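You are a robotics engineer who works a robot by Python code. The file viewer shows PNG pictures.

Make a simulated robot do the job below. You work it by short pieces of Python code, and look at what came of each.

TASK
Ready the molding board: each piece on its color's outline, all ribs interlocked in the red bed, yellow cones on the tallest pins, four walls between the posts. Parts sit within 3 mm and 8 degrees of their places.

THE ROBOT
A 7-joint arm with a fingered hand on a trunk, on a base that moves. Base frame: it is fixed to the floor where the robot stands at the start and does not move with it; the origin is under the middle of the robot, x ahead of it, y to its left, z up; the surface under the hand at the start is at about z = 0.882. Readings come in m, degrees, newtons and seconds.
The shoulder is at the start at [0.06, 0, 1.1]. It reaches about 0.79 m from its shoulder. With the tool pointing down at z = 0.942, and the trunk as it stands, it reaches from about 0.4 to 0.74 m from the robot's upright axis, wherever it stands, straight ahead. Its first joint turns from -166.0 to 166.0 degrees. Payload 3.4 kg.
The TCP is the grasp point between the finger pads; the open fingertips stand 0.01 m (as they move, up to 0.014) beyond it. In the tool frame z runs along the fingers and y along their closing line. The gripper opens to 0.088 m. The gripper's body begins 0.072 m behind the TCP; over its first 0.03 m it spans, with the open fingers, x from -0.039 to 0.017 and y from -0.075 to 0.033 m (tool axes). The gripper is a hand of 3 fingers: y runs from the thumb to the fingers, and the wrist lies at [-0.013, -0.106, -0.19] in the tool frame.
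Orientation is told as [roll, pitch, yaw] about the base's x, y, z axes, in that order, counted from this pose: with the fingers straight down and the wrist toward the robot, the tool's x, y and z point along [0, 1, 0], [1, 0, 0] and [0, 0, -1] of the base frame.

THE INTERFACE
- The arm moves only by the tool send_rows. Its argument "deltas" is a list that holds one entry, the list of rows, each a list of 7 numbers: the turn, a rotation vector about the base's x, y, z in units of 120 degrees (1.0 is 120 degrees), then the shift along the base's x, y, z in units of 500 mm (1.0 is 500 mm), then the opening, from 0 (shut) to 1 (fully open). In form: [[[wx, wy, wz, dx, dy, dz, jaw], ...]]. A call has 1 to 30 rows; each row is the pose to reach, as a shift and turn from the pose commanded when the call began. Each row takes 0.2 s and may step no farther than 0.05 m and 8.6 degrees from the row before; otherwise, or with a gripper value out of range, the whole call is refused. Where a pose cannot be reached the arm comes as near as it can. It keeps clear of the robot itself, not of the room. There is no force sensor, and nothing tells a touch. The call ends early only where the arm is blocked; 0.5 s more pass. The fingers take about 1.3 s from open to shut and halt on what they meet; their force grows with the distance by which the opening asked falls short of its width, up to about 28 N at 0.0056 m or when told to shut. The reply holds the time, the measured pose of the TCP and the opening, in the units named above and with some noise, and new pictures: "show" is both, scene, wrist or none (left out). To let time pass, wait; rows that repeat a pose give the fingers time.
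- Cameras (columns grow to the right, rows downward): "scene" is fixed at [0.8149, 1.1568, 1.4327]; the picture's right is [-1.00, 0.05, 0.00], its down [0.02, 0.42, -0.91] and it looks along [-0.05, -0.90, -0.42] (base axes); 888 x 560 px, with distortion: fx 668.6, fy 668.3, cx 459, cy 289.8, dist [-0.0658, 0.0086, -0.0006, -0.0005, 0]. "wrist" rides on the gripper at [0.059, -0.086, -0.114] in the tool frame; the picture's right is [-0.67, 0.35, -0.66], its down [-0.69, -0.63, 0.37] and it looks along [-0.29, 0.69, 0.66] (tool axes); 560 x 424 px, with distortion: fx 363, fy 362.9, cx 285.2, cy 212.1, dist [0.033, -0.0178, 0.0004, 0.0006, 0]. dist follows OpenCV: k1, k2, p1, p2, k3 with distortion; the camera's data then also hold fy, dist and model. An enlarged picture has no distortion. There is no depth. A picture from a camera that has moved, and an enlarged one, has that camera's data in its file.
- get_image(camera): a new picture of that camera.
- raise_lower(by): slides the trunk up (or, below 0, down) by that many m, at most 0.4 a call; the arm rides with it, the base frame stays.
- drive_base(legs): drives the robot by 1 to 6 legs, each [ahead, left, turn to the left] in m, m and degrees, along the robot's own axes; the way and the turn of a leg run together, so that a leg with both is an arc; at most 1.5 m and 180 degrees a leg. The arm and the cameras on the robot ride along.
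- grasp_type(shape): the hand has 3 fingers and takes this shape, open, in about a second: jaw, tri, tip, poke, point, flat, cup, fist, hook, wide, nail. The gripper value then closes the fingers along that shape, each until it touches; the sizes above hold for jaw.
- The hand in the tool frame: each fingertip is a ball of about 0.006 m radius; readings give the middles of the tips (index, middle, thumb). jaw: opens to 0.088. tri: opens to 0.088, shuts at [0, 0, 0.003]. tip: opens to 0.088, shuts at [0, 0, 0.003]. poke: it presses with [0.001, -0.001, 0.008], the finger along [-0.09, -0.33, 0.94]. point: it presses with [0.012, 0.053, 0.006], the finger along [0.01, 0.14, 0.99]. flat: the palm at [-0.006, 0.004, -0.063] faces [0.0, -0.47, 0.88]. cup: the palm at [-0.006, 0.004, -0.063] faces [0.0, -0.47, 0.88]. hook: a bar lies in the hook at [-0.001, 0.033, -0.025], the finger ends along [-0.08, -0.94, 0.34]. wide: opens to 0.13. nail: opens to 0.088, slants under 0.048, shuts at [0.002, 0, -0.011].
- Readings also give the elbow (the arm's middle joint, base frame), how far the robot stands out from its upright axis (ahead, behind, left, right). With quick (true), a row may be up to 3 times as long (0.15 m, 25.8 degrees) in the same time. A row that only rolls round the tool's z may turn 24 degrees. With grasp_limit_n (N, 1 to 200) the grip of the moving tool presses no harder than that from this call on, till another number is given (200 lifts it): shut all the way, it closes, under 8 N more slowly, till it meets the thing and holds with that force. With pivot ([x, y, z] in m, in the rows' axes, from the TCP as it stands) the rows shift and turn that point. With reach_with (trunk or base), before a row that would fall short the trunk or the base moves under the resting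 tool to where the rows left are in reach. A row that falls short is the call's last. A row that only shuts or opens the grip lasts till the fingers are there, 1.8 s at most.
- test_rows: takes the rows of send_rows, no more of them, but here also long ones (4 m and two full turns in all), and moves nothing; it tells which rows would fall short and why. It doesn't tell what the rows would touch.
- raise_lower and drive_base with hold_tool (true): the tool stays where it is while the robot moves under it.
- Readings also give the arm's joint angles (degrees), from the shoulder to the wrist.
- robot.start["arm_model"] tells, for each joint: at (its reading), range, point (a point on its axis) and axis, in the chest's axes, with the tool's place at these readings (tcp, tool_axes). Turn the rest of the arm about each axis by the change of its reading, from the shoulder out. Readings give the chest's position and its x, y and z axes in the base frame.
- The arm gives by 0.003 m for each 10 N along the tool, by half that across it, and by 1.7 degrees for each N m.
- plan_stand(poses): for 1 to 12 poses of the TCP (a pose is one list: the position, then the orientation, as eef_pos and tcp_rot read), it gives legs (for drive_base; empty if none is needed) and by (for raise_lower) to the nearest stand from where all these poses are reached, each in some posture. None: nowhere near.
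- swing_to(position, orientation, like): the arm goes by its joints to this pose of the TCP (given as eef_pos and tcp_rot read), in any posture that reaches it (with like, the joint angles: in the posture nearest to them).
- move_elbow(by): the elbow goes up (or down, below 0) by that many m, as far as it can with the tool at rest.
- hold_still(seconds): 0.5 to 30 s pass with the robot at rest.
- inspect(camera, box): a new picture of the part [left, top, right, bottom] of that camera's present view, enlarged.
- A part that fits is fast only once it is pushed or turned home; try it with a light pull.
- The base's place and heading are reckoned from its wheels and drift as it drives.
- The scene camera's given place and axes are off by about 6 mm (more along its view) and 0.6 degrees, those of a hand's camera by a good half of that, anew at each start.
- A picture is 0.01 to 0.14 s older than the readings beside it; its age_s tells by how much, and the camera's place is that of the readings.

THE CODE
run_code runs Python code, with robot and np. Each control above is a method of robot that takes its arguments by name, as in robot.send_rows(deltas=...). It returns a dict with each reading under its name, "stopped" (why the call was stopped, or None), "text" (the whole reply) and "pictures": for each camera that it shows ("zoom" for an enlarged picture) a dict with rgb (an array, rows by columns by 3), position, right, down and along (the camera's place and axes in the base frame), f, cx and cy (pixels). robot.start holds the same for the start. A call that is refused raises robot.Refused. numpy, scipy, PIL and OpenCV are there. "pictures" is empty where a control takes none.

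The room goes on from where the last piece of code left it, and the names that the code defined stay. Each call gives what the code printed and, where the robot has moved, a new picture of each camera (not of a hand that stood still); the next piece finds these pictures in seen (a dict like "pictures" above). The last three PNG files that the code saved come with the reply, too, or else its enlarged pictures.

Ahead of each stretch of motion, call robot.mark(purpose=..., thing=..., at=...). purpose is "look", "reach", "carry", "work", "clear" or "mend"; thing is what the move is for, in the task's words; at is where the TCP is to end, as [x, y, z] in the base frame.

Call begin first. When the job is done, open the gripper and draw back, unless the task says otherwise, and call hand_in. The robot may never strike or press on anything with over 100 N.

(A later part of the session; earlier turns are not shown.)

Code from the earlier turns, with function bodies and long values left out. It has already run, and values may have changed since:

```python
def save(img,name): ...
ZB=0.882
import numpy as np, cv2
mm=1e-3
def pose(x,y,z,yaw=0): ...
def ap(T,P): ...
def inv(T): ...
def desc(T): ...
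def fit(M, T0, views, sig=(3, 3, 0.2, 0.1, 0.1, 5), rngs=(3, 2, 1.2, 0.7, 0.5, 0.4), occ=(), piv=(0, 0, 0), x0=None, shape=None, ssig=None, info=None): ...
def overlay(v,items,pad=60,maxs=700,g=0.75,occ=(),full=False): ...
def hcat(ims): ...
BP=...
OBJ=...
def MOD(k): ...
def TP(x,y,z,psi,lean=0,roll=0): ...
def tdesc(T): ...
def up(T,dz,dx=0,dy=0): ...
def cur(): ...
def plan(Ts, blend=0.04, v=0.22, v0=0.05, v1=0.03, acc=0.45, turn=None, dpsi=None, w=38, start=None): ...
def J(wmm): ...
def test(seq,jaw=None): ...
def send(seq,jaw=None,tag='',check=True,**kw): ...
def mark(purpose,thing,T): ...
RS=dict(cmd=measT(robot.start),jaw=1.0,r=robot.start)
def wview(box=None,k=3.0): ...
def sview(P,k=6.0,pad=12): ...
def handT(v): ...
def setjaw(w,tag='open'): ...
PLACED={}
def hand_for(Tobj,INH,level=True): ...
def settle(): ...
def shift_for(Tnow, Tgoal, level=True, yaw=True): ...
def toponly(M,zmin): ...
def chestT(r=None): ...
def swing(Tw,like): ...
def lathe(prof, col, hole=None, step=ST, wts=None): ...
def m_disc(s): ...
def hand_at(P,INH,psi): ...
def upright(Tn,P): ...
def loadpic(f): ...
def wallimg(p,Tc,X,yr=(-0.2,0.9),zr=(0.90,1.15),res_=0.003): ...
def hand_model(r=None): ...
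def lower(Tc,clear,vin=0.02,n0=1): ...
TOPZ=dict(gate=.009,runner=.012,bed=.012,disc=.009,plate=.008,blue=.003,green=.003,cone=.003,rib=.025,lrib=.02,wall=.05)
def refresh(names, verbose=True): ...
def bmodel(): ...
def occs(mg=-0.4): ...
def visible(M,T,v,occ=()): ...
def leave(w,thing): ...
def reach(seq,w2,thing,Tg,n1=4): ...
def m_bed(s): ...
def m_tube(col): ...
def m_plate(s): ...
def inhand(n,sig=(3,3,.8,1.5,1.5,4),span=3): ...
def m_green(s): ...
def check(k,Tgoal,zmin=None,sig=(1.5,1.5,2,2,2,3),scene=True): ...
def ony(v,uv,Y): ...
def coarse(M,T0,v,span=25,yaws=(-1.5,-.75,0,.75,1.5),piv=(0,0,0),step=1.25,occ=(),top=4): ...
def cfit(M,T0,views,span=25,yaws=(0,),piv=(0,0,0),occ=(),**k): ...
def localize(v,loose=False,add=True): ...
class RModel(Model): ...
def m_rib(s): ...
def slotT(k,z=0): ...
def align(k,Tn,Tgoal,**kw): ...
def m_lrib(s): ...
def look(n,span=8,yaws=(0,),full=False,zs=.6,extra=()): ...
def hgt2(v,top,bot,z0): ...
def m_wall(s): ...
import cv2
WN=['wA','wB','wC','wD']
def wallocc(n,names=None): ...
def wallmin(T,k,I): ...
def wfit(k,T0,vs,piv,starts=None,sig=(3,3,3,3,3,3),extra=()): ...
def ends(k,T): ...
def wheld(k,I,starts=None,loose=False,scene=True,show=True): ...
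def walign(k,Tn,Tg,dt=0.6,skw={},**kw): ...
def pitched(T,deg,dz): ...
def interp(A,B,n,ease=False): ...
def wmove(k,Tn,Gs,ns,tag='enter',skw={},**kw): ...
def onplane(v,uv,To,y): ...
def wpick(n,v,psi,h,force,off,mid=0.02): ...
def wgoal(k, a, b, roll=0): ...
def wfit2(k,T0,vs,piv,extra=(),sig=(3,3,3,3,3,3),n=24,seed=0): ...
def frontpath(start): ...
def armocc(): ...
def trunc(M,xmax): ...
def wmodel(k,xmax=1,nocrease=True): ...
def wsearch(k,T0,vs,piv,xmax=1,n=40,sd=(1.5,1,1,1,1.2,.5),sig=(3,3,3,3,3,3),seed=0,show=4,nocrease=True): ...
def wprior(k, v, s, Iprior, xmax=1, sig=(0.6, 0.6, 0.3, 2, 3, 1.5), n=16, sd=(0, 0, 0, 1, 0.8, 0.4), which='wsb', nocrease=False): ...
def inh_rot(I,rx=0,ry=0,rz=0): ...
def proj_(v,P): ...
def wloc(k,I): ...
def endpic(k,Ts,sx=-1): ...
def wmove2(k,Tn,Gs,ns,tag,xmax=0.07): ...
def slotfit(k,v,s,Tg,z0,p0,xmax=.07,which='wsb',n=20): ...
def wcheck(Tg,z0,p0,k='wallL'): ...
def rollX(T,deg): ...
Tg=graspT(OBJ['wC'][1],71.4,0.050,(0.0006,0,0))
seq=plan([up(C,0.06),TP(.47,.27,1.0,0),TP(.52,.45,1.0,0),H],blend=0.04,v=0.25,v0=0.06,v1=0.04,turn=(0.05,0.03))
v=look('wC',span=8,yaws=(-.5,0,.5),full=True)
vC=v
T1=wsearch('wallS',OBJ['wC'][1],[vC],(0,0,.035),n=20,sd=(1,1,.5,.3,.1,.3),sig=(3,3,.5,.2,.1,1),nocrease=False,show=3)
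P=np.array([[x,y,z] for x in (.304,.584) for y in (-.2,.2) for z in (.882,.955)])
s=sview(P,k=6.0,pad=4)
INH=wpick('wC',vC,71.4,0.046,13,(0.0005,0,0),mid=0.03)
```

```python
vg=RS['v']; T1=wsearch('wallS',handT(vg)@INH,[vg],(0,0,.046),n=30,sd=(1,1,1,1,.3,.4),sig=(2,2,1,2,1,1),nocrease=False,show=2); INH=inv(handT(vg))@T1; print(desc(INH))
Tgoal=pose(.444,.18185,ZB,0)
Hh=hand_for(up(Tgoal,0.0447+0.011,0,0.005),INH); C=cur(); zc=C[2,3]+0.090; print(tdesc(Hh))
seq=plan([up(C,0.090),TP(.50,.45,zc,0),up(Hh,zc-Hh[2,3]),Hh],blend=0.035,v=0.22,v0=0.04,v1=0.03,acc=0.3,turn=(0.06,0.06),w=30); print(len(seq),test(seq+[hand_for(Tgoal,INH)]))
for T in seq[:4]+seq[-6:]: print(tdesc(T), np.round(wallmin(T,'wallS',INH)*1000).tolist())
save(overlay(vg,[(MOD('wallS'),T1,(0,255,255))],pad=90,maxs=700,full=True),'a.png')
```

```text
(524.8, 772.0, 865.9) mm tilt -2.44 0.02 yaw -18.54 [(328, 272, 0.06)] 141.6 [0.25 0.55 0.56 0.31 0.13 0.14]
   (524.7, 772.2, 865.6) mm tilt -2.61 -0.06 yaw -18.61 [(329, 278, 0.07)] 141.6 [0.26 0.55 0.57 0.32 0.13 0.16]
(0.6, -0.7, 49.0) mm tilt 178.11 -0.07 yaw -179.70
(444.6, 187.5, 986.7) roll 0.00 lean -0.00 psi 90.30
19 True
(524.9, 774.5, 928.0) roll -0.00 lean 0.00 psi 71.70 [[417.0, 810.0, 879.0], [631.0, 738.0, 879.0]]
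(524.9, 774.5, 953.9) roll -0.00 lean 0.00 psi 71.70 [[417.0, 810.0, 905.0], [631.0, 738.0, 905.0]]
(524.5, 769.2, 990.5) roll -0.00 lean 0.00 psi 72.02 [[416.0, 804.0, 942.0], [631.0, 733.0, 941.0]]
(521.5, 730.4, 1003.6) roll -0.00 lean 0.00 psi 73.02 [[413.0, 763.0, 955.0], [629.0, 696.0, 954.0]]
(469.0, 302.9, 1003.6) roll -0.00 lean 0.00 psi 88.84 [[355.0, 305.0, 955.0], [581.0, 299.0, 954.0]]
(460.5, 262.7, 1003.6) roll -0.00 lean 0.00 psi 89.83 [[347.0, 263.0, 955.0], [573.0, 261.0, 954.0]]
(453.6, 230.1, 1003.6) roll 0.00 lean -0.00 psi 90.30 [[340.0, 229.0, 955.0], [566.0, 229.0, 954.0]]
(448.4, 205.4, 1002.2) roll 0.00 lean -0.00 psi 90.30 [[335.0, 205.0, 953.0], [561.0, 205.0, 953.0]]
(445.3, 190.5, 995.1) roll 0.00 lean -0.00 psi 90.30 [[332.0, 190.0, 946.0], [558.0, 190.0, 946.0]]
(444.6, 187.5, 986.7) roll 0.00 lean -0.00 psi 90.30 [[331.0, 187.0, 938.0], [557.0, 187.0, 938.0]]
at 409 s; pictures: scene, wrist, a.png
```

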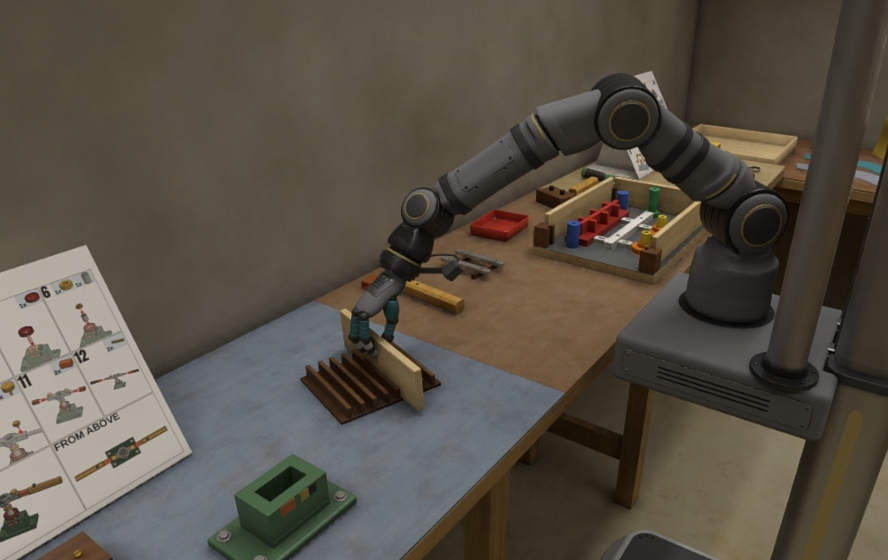

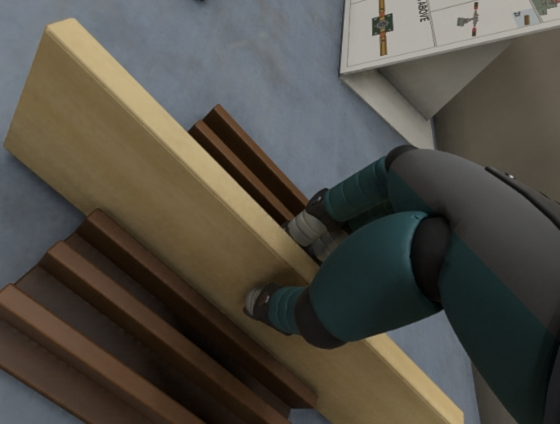

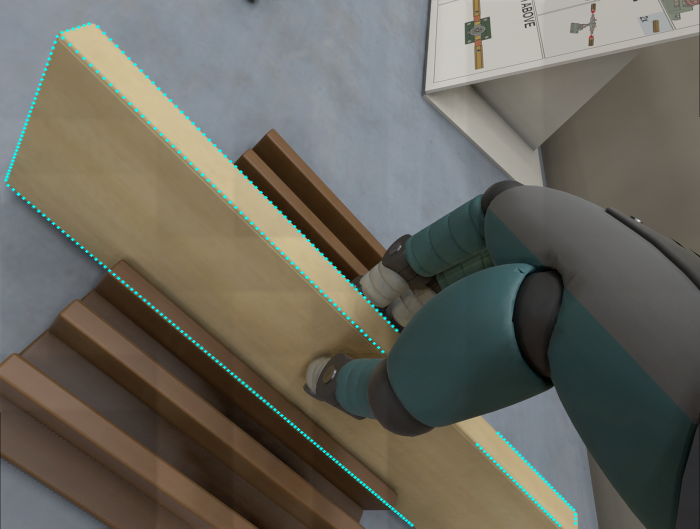

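```python
mark('carry','short wall',hand_for(Tgoal,INH)); send(seq,tag='carry'); print('tips',np.round(np.array(RS['r']['fingertips'])*1000,1).tolist())
def wheld3(k,I,n=30,sd=(1,1,.7,1.2,1.2,.6)):
    v,s=wloc(k,I); T0=handT(v)@I; piv=ap(inv(I),np.array([0,0,0.003]))
    Tb=wsearch(k,T0,[v,s],piv,n=n,sd=sd,nocrease=False,show=2); print('both ',ends(k,Tb))
    Ta=wsearch(k,Tb,[v],piv,n=1*4,sd=(.3,.3,.3,.2,.2,.1),nocrease=False,show=1); print('wrist',ends(k,Ta))
    M=MOD(k); save(hcat([overlay(v,[(M,Tb,(0,255,255))],pad=110,maxs=700),overlay(s,[(M,Tb,(0,255,255))],pad=70,maxs=700)]),'a.png')
    print('in hand',desc(inv(handT(v))@Tb),'hand',tdesc(handT(v))); return Tb
Tn=wheld3('wallS',INH)
```

```text
carry t=413.7 (442.7, 185.1, 987.9) roll -0.19 lean -0.30 psi 90.10 w=7.0 err [-1.9 -2.4  1.2] [-0.3 -0.2 -0.2] q [17, 35, -34, 90, 41, 93, -150] 
tips [[5.2, 8.6, 2.7], [-8.7, 9.3, 3.5], [1.0, -10.4, 2.4]]
board fix [-1.59 -0.44  0.2 ] [-0.06 -0.01  0.11] [(167, 137, 0.16)] sd [0.3  0.27 0.28 0.2  0.16 0.1 ]
   (442.9, 183.2, 939.1) mm tilt -0.23 -0.15 yaw -2.81 [(318, 306, 0.1), (428, 306, 0.21)] 296.2 [0.09 0.06 0.04 0.09 0.03 0.04]
   (442.8, 183.2, 939.1) mm tilt -0.23 -0.15 yaw -2.81 [(316, 305, 0.1), (428, 306, 0.2)] 294.9 [0.09 0.06 0.04 0.09 0.03 0.04]
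both  [[330.05, 188.75, 938.79], [555.68, 177.67, 939.38]]
   (443.0, 183.6, 938.4) mm tilt -0.51 -0.10 yaw -2.76 [(318, 304, 0.08)] 157.7 [0.46 0.59 0.7  0.31 0.17 0.14]
wrist [[330.14, 189.01, 938.19], [555.77, 178.14, 938.57]]
in hand (0.1, -0.5, 48.3) mm tilt -179.73 0.03 yaw -177.06 hand (442.9, 184.2, 987.4) roll -0.10 lean -0.51 psi 90.13
at 414 s; pictures: scene, wrist, a.png
```

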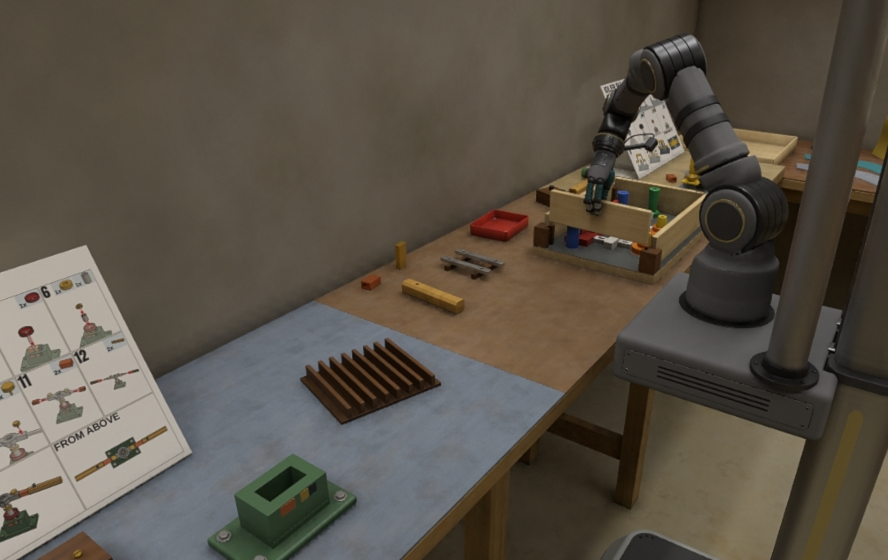

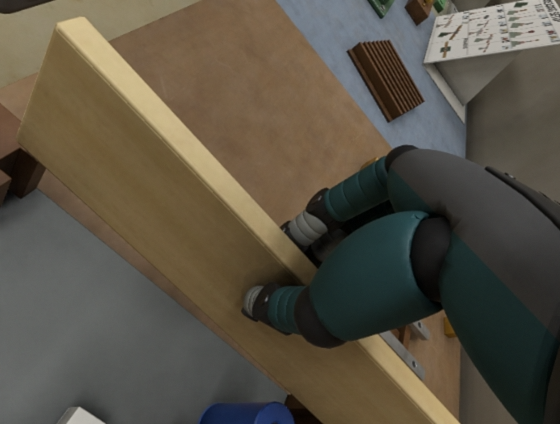

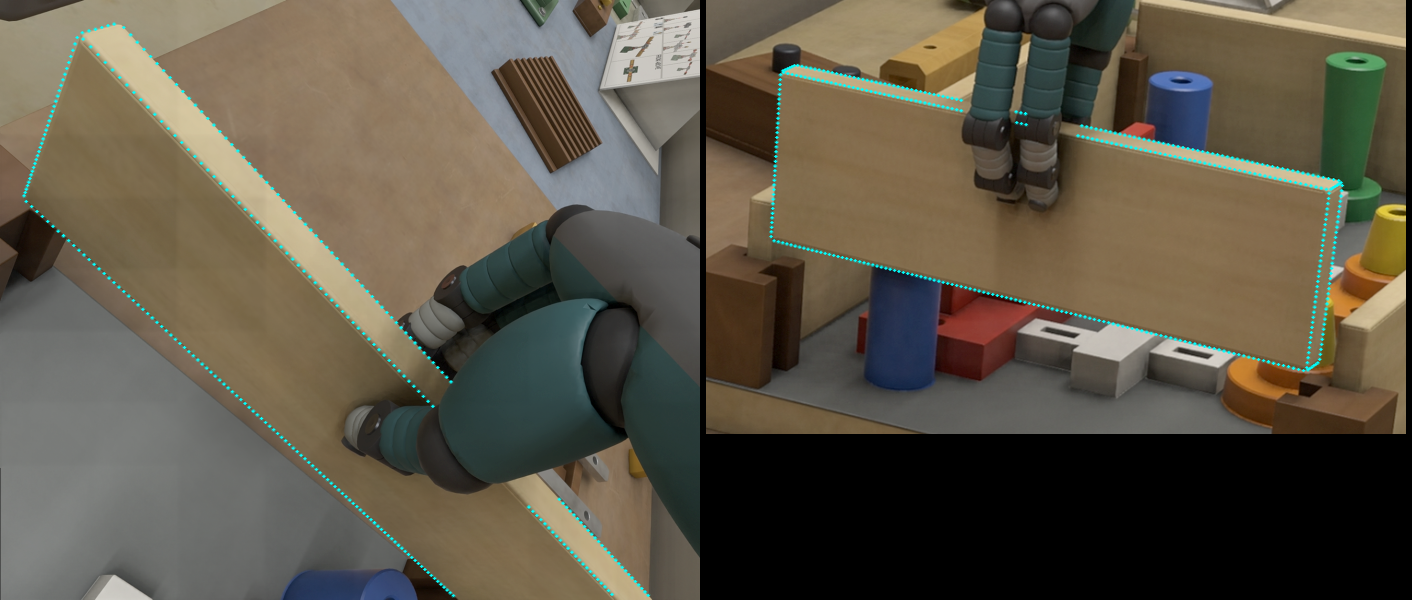

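```python
def wmove3(k,Tn,Gs,ns,tag):
    I=inv(handT(RS['v']))@Tn; A=cur(); seq=[]
    for G,n in zip(Gs,ns):
        B=shift_for(Tn,G,level=False); seq+=interp(A,B,n); A=B
    send(seq,tag=tag); print('tips',np.round(np.array(RS['r']['fingertips'])*1000,1).tolist())
    return wheld3(k,I,n=20,sd=(.7,.7,.5,.8,.8,.5))
Tn=wmove3('wallS',Tn,[up(Tgoal,0.0447+0.0028)],[3],'align')
```

```text
align t=414.9 (447.3, 184.0, 978.7) roll -0.19 lean -0.30 psi 93.00 w=7.0 err [ 1.6 -2.   1.6] [-0.5 -0.4 -0.1] q [17, 37, -33, 88, 40, 93, -152] 
tips [[5.2, 8.6, 2.7], [-8.7, 9.3, 3.5], [1.0, -10.4, 2.4]]
board fix [-0.33 -1.44  1.02] [-0.09  0.04  0.07] [(149, 137, 0.12)] sd [0.28 0.24 0.29 0.22 0.17 0.11]
   (445.6, 183.3, 929.5) mm tilt 0.25 -0.15 yaw 0.20 [(317, 303, 0.1), (429, 262, 0.26)] 276.6 [0.09 0.06 0.05 0.1  0.04 0.04]
   (445.6, 183.3, 929.5) mm tilt 0.25 -0.15 yaw 0.20 [(317, 301, 0.1), (429, 261, 0.26)] 276.6 [0.09 0.06 0.05 0.1  0.04 0.04]
both  [[332.66, 182.93, 929.16], [558.56, 183.72, 929.74]]
   (445.1, 184.1, 927.8) mm tilt -0.48 -0.15 yaw 0.20 [(320, 305, 0.1)] 156.0 [0.57 0.66 0.82 0.37 0.2  0.17]
wrist [[332.19, 183.74, 927.47], [558.09, 184.52, 928.07]]
in hand (0.2, -0.2, 48.2) mm tilt -179.34 0.09 yaw -176.99 hand (445.8, 183.8, 977.7) roll -0.03 lean -0.41 psi 93.21
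at 415 s; pictures: scene, wrist, a.png
```

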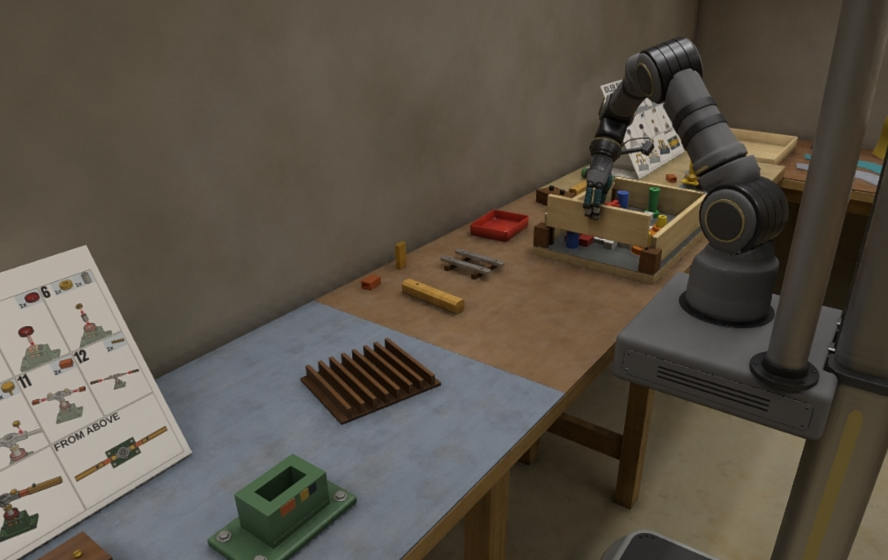

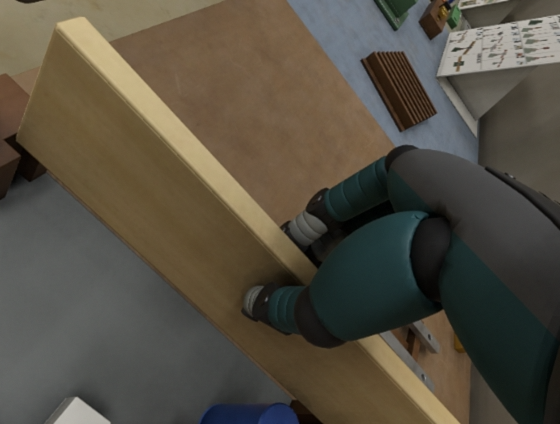

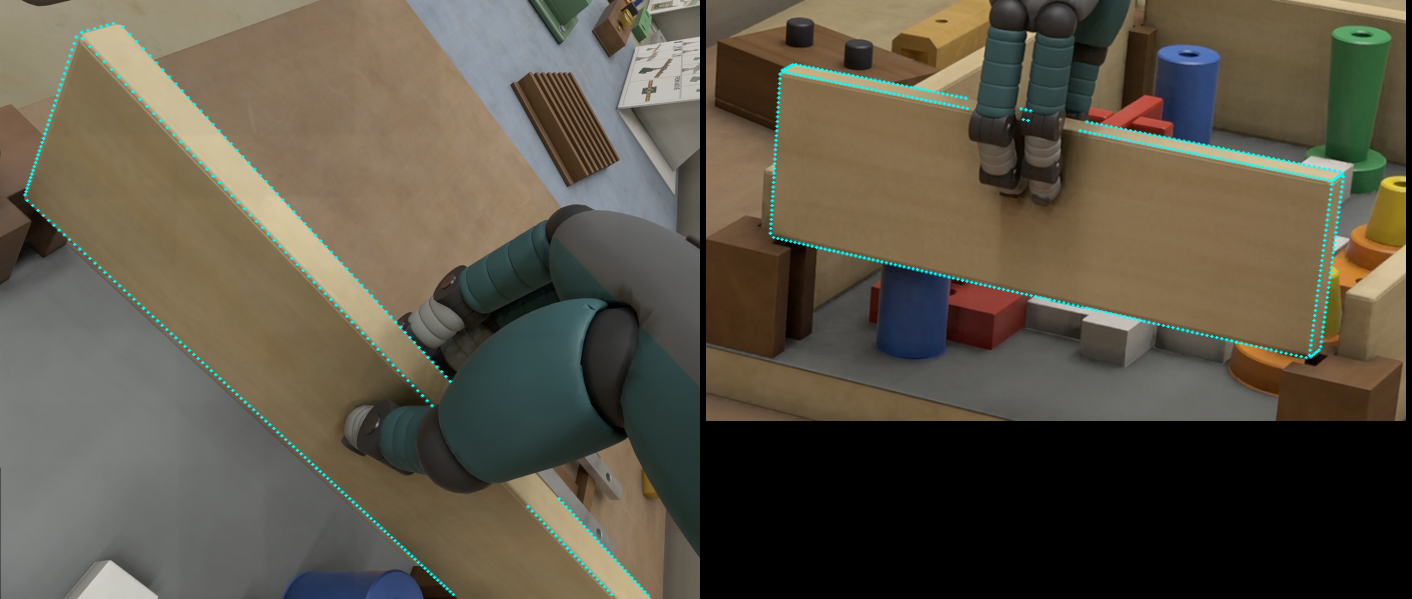

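```python
Tn=wmove3('wallS',Tn,[up(Tgoal,0.0447+0.0017,0.0003,0.0002)],[2],'align')
```

```text
align t=415.8 (444.3, 182.6, 977.0) roll 0.41 lean -0.50 psi 93.10 w=7.0 err [-0.3 -2.4  0.9] [-0.5  0.1  0.2] q [18, 37, -33, 88, 40, 93, -152] 
tips [[5.2, 8.6, 2.7], [-8.7, 9.3, 3.5], [1.0, -10.4, 2.4]]
board fix [-0.04  0.39 -0.5 ] [-0.03  0.    0.01] [(158, 134, 0.16)] sd [0.29 0.24 0.27 0.21 0.17 0.11]
   (444.1, 181.0, 926.8) mm tilt -0.45 0.20 yaw 0.23 [(317, 300, 0.08), (427, 277, 0.23)] 310.3 [0.08 0.05 0.04 0.09 0.04 0.04]
   (444.1, 181.0, 926.8) mm tilt -0.45 0.20 yaw 0.23 [(317, 299, 0.08), (427, 278, 0.23)] 310.3 [0.08 0.05 0.04 0.09 0.04 0.04]
both  [[331.19, 180.56, 927.2], [557.09, 181.47, 926.4]]
   (444.2, 181.3, 926.1) mm tilt -0.73 0.23 yaw 0.26 [(318, 303, 0.07)] 177.0 [0.5  0.58 0.74 0.32 0.18 0.14]
wrist [[331.29, 180.83, 926.57], [557.18, 181.85, 925.67]]
in hand (0.1, -0.5, 48.3) mm tilt -179.68 0.06 yaw -177.08 hand (444.5, 182.1, 975.1) roll 0.30 lean -0.75 psi 93.15
at 416 s; pictures: scene, wrist, a.png
```

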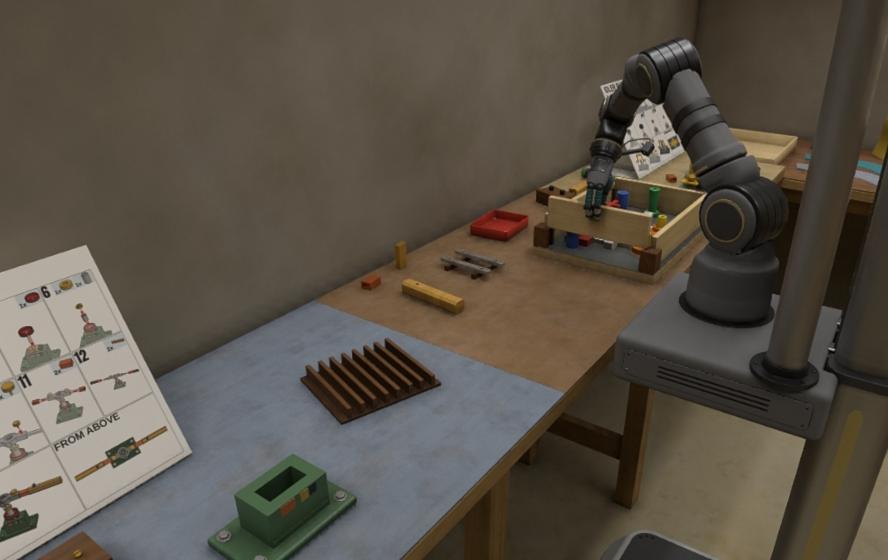

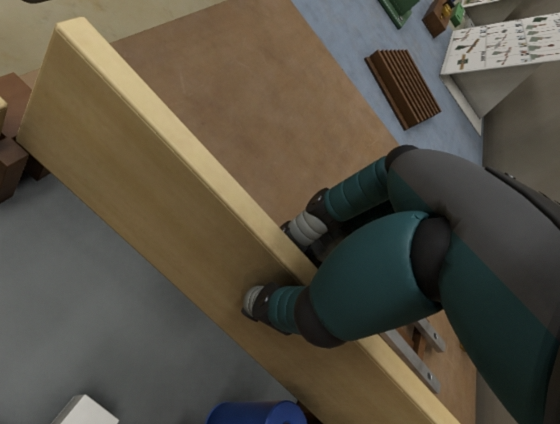

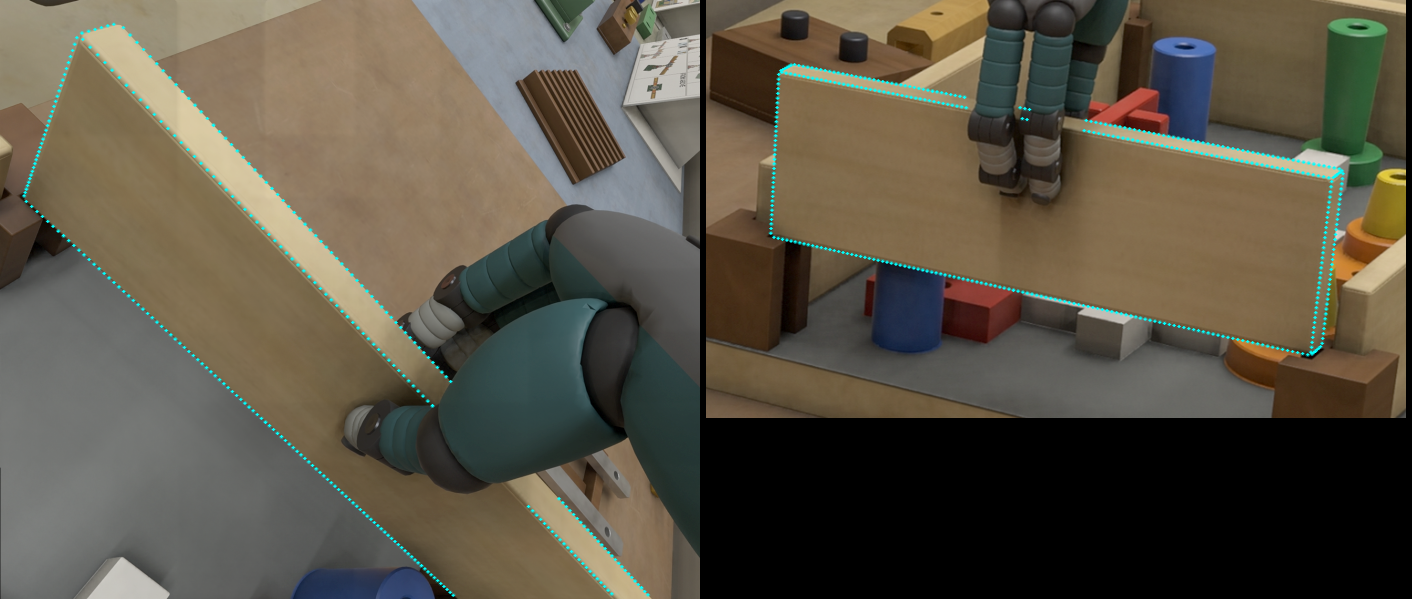

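```python
Gc=up(Tgoal,0,0.0,-0.0001)
Tn=wmove3('wallS',Tn,[up(Gc,0.0452),up(Gc,0.0385)],[1,3],'enter')
```

```text
enter t=417.0 (444.0, 183.4, 971.5) roll 0.11 lean 0.10 psi 92.50 w=7.1 err [-0.3 -2.   1.7] [-0.3  0.  -0.2] q [18, 38, -33, 88, 41, 93, -153] 
tips [[5.2, 8.6, 2.7], [-8.7, 9.3, 3.5], [1.0, -10.4, 2.4]]
board fix [-0.36 -0.1  -0.15] [-0.05 -0.04  0.15] [(143, 119, 0.13)] sd [0.3  0.24 0.28 0.22 0.19 0.13]
   (443.6, 181.8, 921.2) mm tilt 0.37 0.12 yaw -0.14 [(310, 296, 0.07), (408, 244, 0.25)] 301.7 [0.08 0.05 0.04 0.09 0.04 0.04]
   (443.6, 181.8, 921.2) mm tilt 0.37 0.12 yaw -0.14 [(310, 296, 0.07), (408, 244, 0.25)] 301.7 [0.08 0.05 0.04 0.09 0.04 0.04]
both  [[330.66, 182.08, 921.41], [556.56, 181.51, 920.92]]
   (443.7, 182.1, 920.5) mm tilt 0.11 0.14 yaw -0.12 [(314, 299, 0.06)] 176.2 [0.5  0.61 0.74 0.32 0.18 0.15]
wrist [[330.76, 182.37, 920.8], [556.66, 181.88, 920.24]]
in hand (0.1, -0.4, 48.3) mm tilt -179.62 0.03 yaw -177.23 hand (443.9, 182.2, 969.5) roll 0.16 lean 0.00 psi 92.62
at 417 s; pictures: scene, wrist, a.png
```

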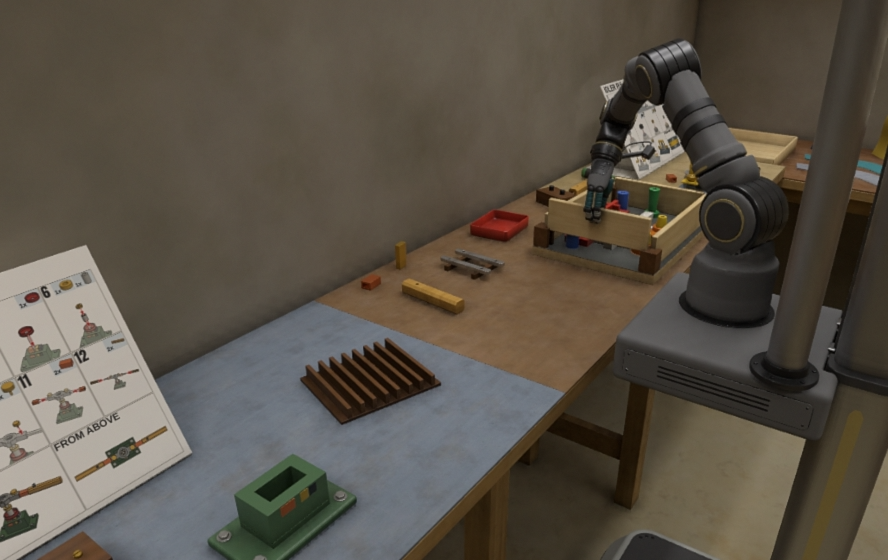

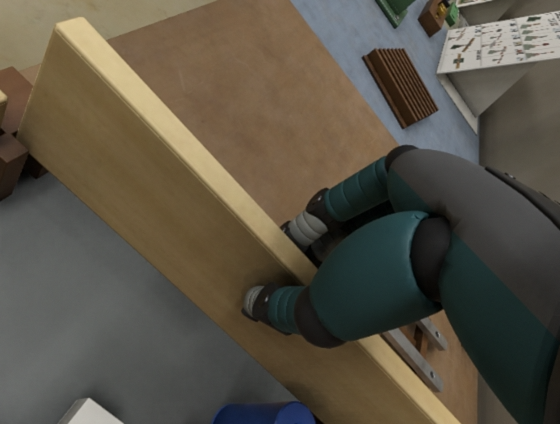

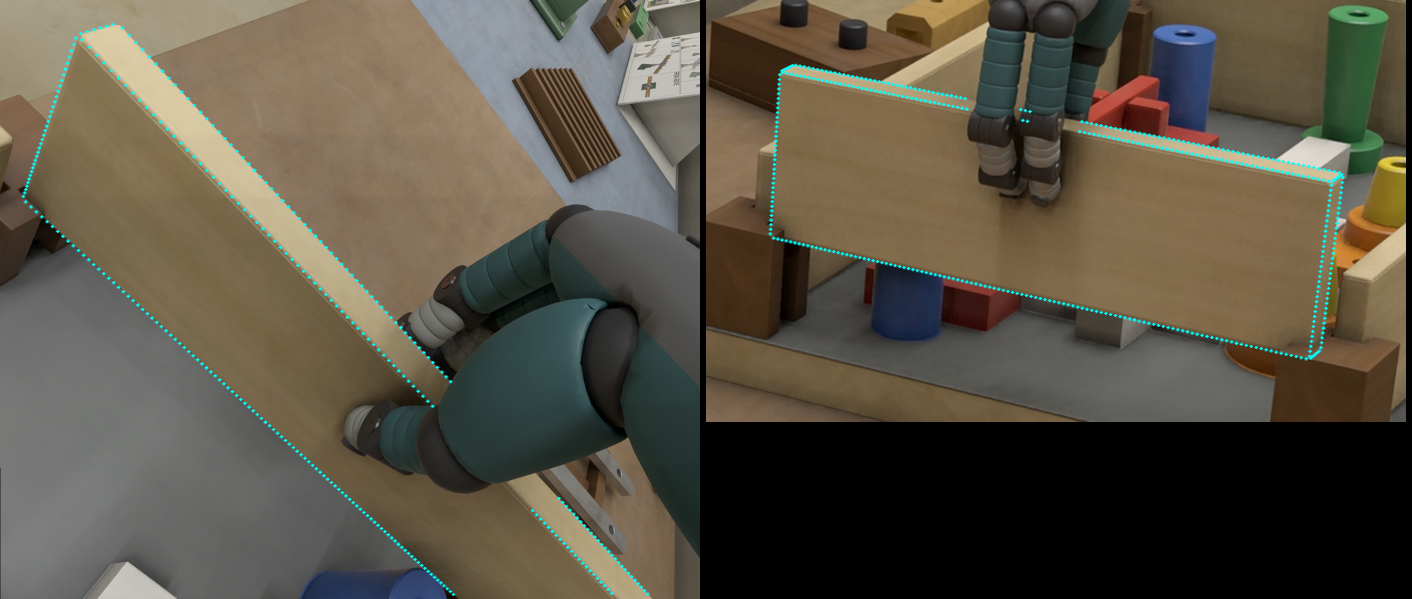

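```python
G=up(Tn,-0.012,0.0003,0)
Tn=wmove3('wallS',Tn,[G],[3],'lower')
```

```text
lower t=418.1 (443.7, 183.8, 958.5) roll 0.11 lean 0.10 psi 92.50 w=7.1 err [-0.8 -1.5  0.7] [-0.3  0.  -0.2] q [18, 39, -32, 89, 41, 91, -154] 
tips [[5.2, 8.6, 2.7], [-8.7, 9.3, 3.5], [0.3, -10.3, 2.6]]
board fix [-0.8  -0.69 -0.08] [-0.04  0.03  0.02] [(127, 108, 0.11)] sd [0.26 0.2  0.26 0.22 0.18 0.12]
   (443.4, 181.9, 909.4) mm tilt 0.64 0.10 yaw 0.02 [(297, 285, 0.08), (389, 241, 0.25)] 289.2 [0.1  0.06 0.04 0.09 0.04 0.05]
   (443.4, 181.9, 909.4) mm tilt 0.64 0.10 yaw 0.02 [(297, 285, 0.08), (389, 240, 0.25)] 289.0 [0.1  0.06 0.04 0.09 0.04 0.05]
both  [[330.47, 181.81, 909.64], [556.37, 181.9, 909.23]]
   (443.5, 182.2, 908.8) mm tilt 0.36 0.13 yaw 0.05 [(298, 272, 0.08)] 167.2 [0.56 0.7  0.86 0.37 0.19 0.16]
wrist [[330.53, 182.09, 909.01], [556.43, 182.28, 908.51]]
in hand (0.0, -0.2, 48.3) mm tilt -179.37 0.05 yaw -177.35 hand (443.6, 182.1, 957.7) roll 0.15 lean 0.02 psi 92.67
at 418 s; pictures: scene, wrist, a.png
```

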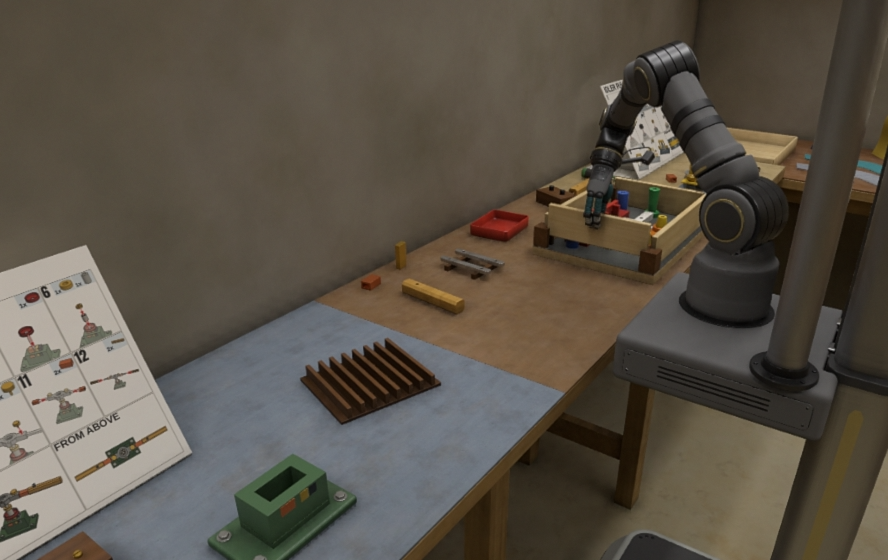

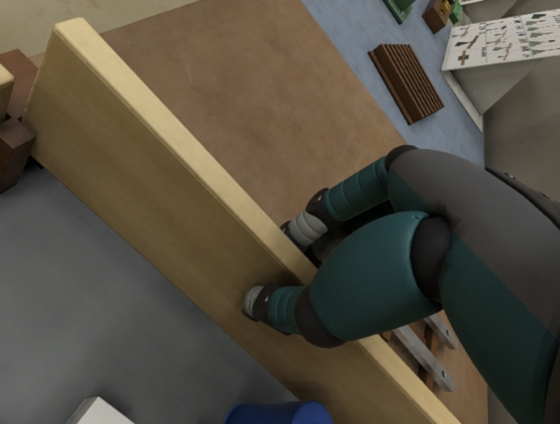

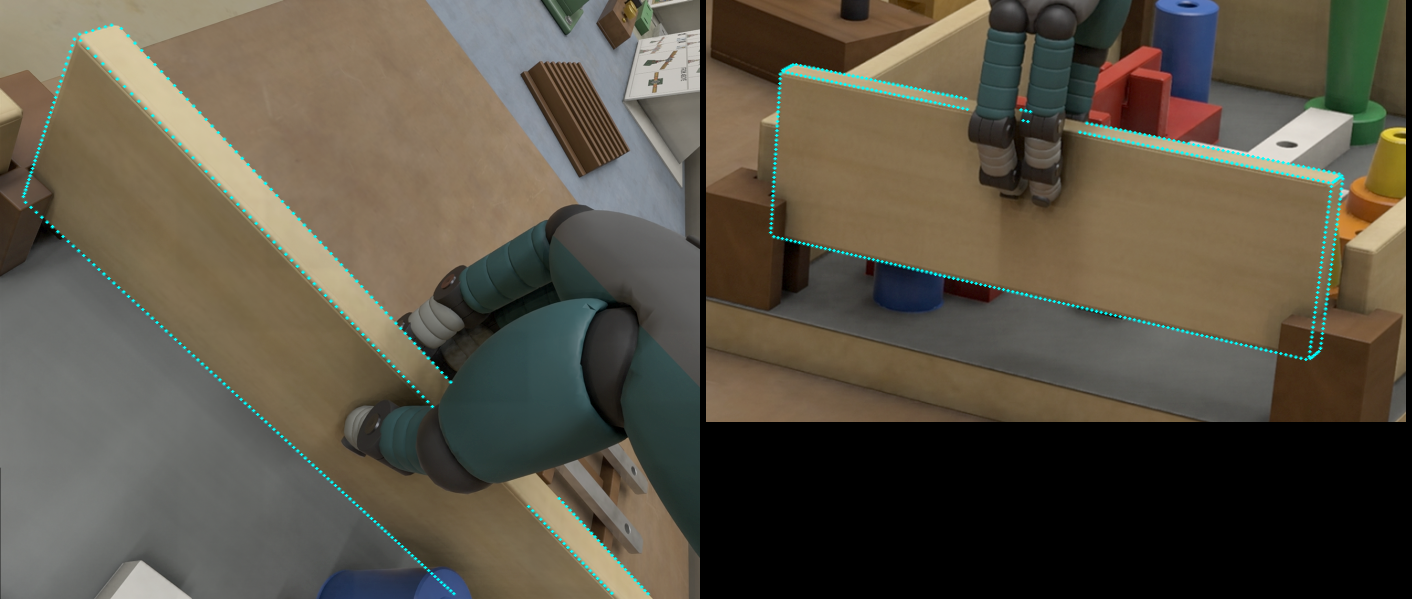

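```python
G=wgoal('wallS',(331.1,181.9,897.4),(557.0,181.9,897.2),roll=0.3)
Tn=wmove3('wallS',Tn,[up(G,0.009),G],[1,2],'lower')
```

```text
lower t=419.2 (444.5, 184.5, 945.8) roll -0.09 lean -0.30 psi 92.60 w=7.1 err [-0.6 -1.1  0.2] [-0.4 -0.1 -0.1] q [19, 40, -32, 90, 42, 89, -154] 
tips [[5.2, 8.6, 2.7], [-8.7, 9.3, 3.5], [0.3, -10.3, 2.6]]
board fix [-0.67 -0.16 -0.43] [-0.03  0.    0.02] [(138, 118, 0.1)] sd [0.22 0.17 0.25 0.22 0.17 0.12]
   (444.9, 182.7, 897.0) mm tilt 0.55 -0.18 yaw 0.01 [(292, 276, 0.11), (371, 207, 0.26)] 263.0 [0.12 0.06 0.05 0.1  0.04 0.05]
   (444.9, 182.7, 897.0) mm tilt 0.55 -0.18 yaw 0.01 [(292, 276, 0.11), (371, 206, 0.27)] 263.0 [0.12 0.06 0.05 0.1  0.04 0.05]
both  [[331.91, 182.7, 896.7], [557.81, 182.76, 897.4]]
   (444.7, 183.1, 896.3) mm tilt 0.26 -0.19 yaw 0.01 [(294, 282, 0.1)] 153.5 [0.61 0.78 0.98 0.41 0.24 0.21]
wrist [[331.78, 183.08, 895.93], [557.68, 183.14, 896.66]]
in hand (0.2, 0.1, 48.2) mm tilt -179.00 0.06 yaw -177.35 hand (444.9, 183.0, 945.3) roll -0.10 lean -0.45 psi 92.66
at 419 s; pictures: scene, wrist, a.png
```

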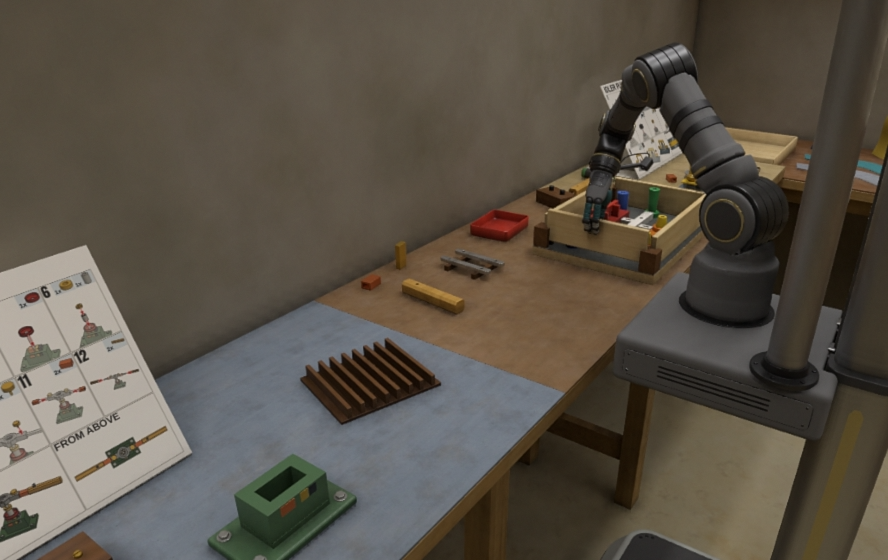

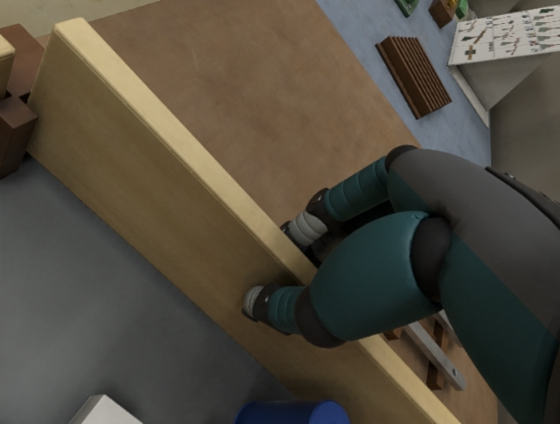

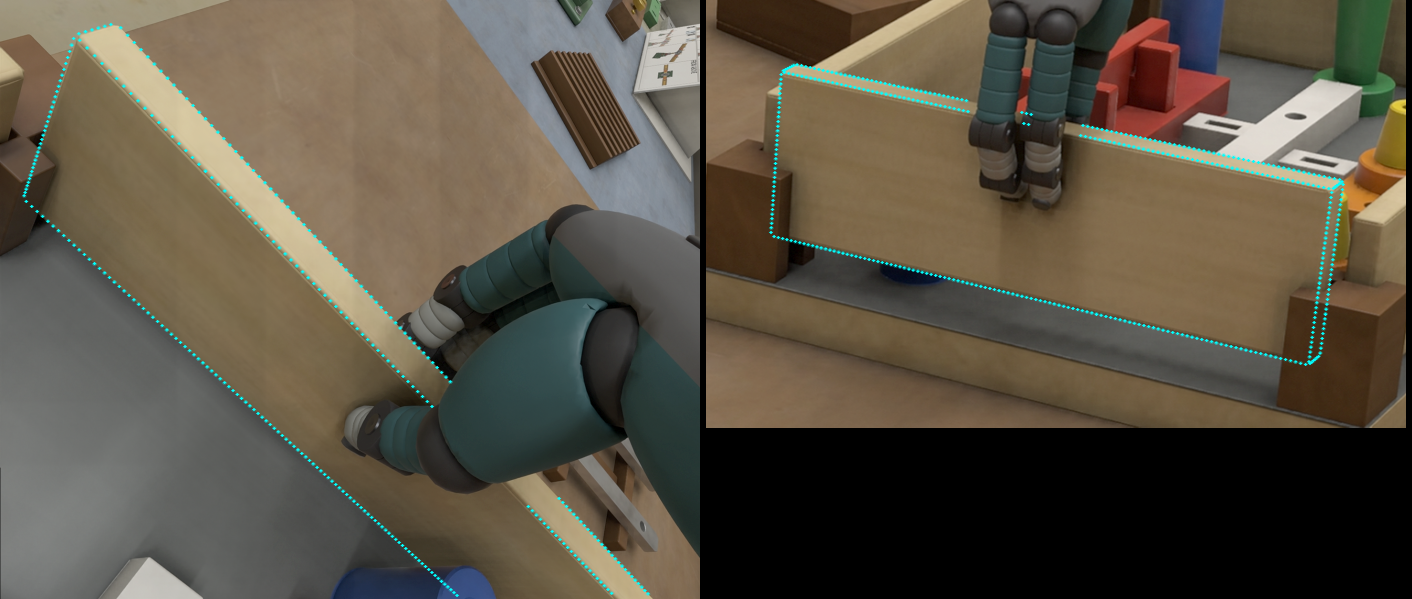

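```python
Gs=[up(Tn,-0.002,-0.0005,-0.0005),up(Tn,-0.0115,-0.0005,-0.0005),up(Tn,-0.0156,-0.0005,-0.0005)]
Tn=wmove3('wallS',Tn,Gs,[1,2,2],'lower')
```

```text
lower t=420.6 (445.1, 183.9, 932.0) roll -0.09 lean -0.30 psi 92.60 w=7.1 err [ 0.5 -1.3  2. ] [-0.4 -0.1 -0.1] q [19, 42, -31, 90, 42, 88, -156] 
tips [[5.2, 8.6, 2.7], [-8.7, 9.3, 3.5], [0.3, -10.3, 2.6]]
board fix [ 0.27 -0.52  0.38] [-0.02 -0.03  0.07] [(140, 119, 0.15)] sd [0.19 0.15 0.24 0.23 0.19 0.14]
   (445.0, 182.3, 882.1) mm tilt 0.56 -0.01 yaw 0.01 [(284, 281, 0.07), (347, 232, 0.19)] 312.8 [0.13 0.05 0.04 0.09 0.03 0.04]
   (445.0, 182.3, 882.1) mm tilt 0.56 -0.01 yaw 0.01 [(284, 281, 0.07), (347, 232, 0.19)] 312.8 [0.13 0.05 0.04 0.09 0.03 0.04]
both  [[332.05, 182.28, 882.12], [557.95, 182.3, 882.16]]
   (444.7, 182.6, 881.5) mm tilt 0.25 -0.04 yaw -0.02 [(285, 274, 0.06)] 163.1 [0.6  0.79 0.98 0.41 0.21 0.17]
wrist [[331.73, 182.63, 881.38], [557.63, 182.57, 881.54]]
in hand (0.1, 0.2, 48.3) mm tilt -178.96 -0.14 yaw -177.38 hand (445.0, 182.5, 930.4) roll -0.13 lean -0.49 psi 92.63
at 421 s; pictures: scene, wrist, a.png
```

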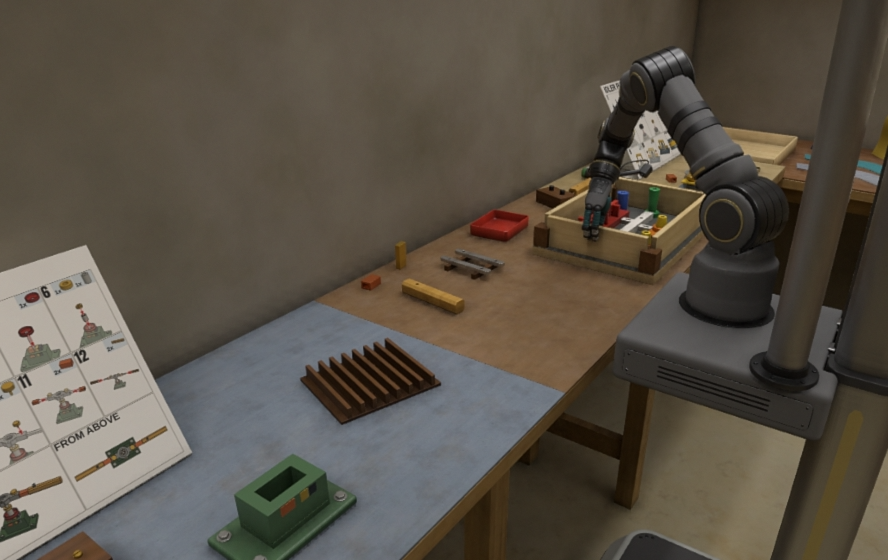

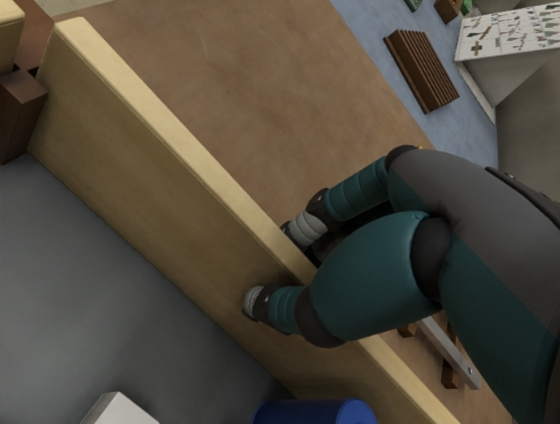

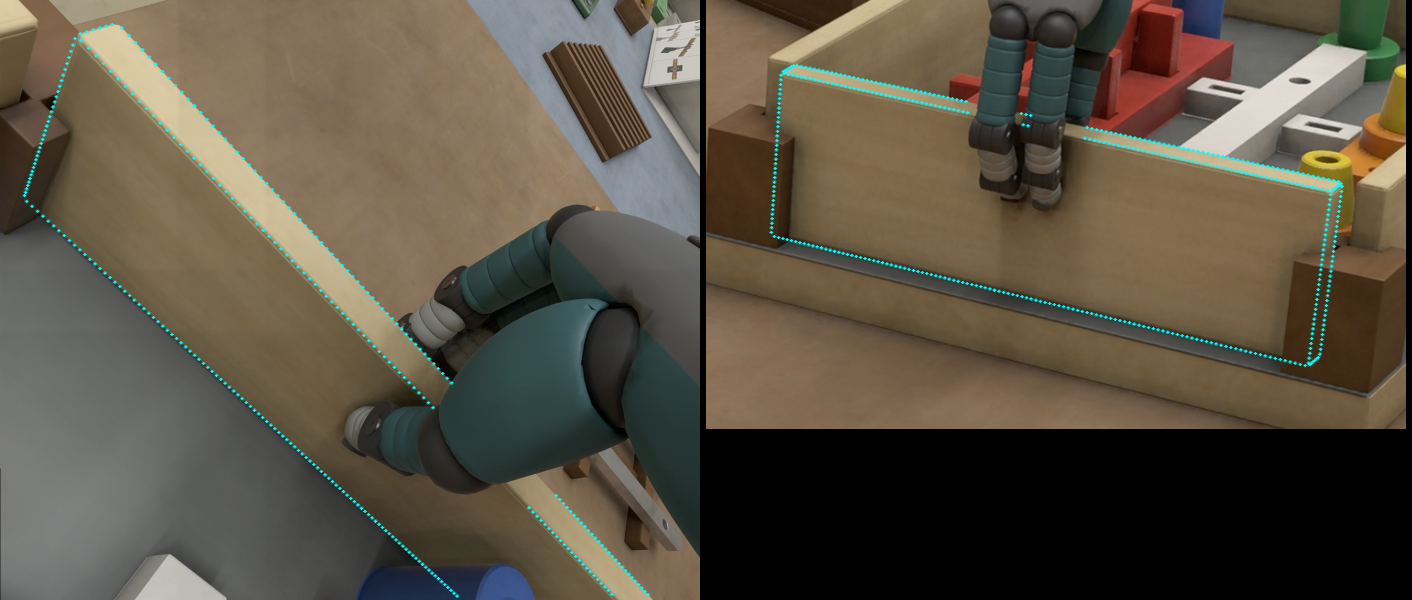

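```python
PLACED['wallLf']=('wallS',pose(Tn[0,3],Tn[1,3],ZB,0))
C=cur(); E=TP(.365,.10,1.10,15); seq=plan([up(C,0.085),E],blend=0.04,v=0.2,v0=0.06,v1=0.04,turn=(0.05,0.0)); print(len(seq),test(seq))
mark('clear','short wall',E); setjaw(26)
jw=[J(26) if T[2,3]<0.985 else 1.0 for T in seq]; send(seq,jw,tag='clear')
settle(); v=wview(); localize(v); RS['v']=v
save(cv2.resize(np.clip(v['rgb'].astype(float)*1.15,0,255).astype(np.uint8),None,fx=.75,fy=.75,interpolation=cv2.INTER_AREA),'a.png')
```

```text
13 True
open t=422.0 (444.9, 184.0, 931.9) roll -0.09 lean -0.30 psi 92.60 w=25.3 err [ 0.3 -1.2  1.9] [-0.4 -0.1 -0.1] q [19, 42, -31, 90, 42, 88, -156] 
clear t=425.1 (363.9, 98.2, 1099.6) roll -0.09 lean -0.51 psi 15.00 w=87.2 err [-1.1 -1.8 -0.4] [-0.2  0.5  0. ] q [17, 4, -51, 106, 42, 71, -96] 
board fix [ 0.42  1.11 -0.91] [-0.05 -0.09 -0.06] [(3359, 1906, 0.25)] sd [0.18 0.15 0.23 0.04 0.06 0.02]
at 425 s; pictures: scene, wrist, a.png
```

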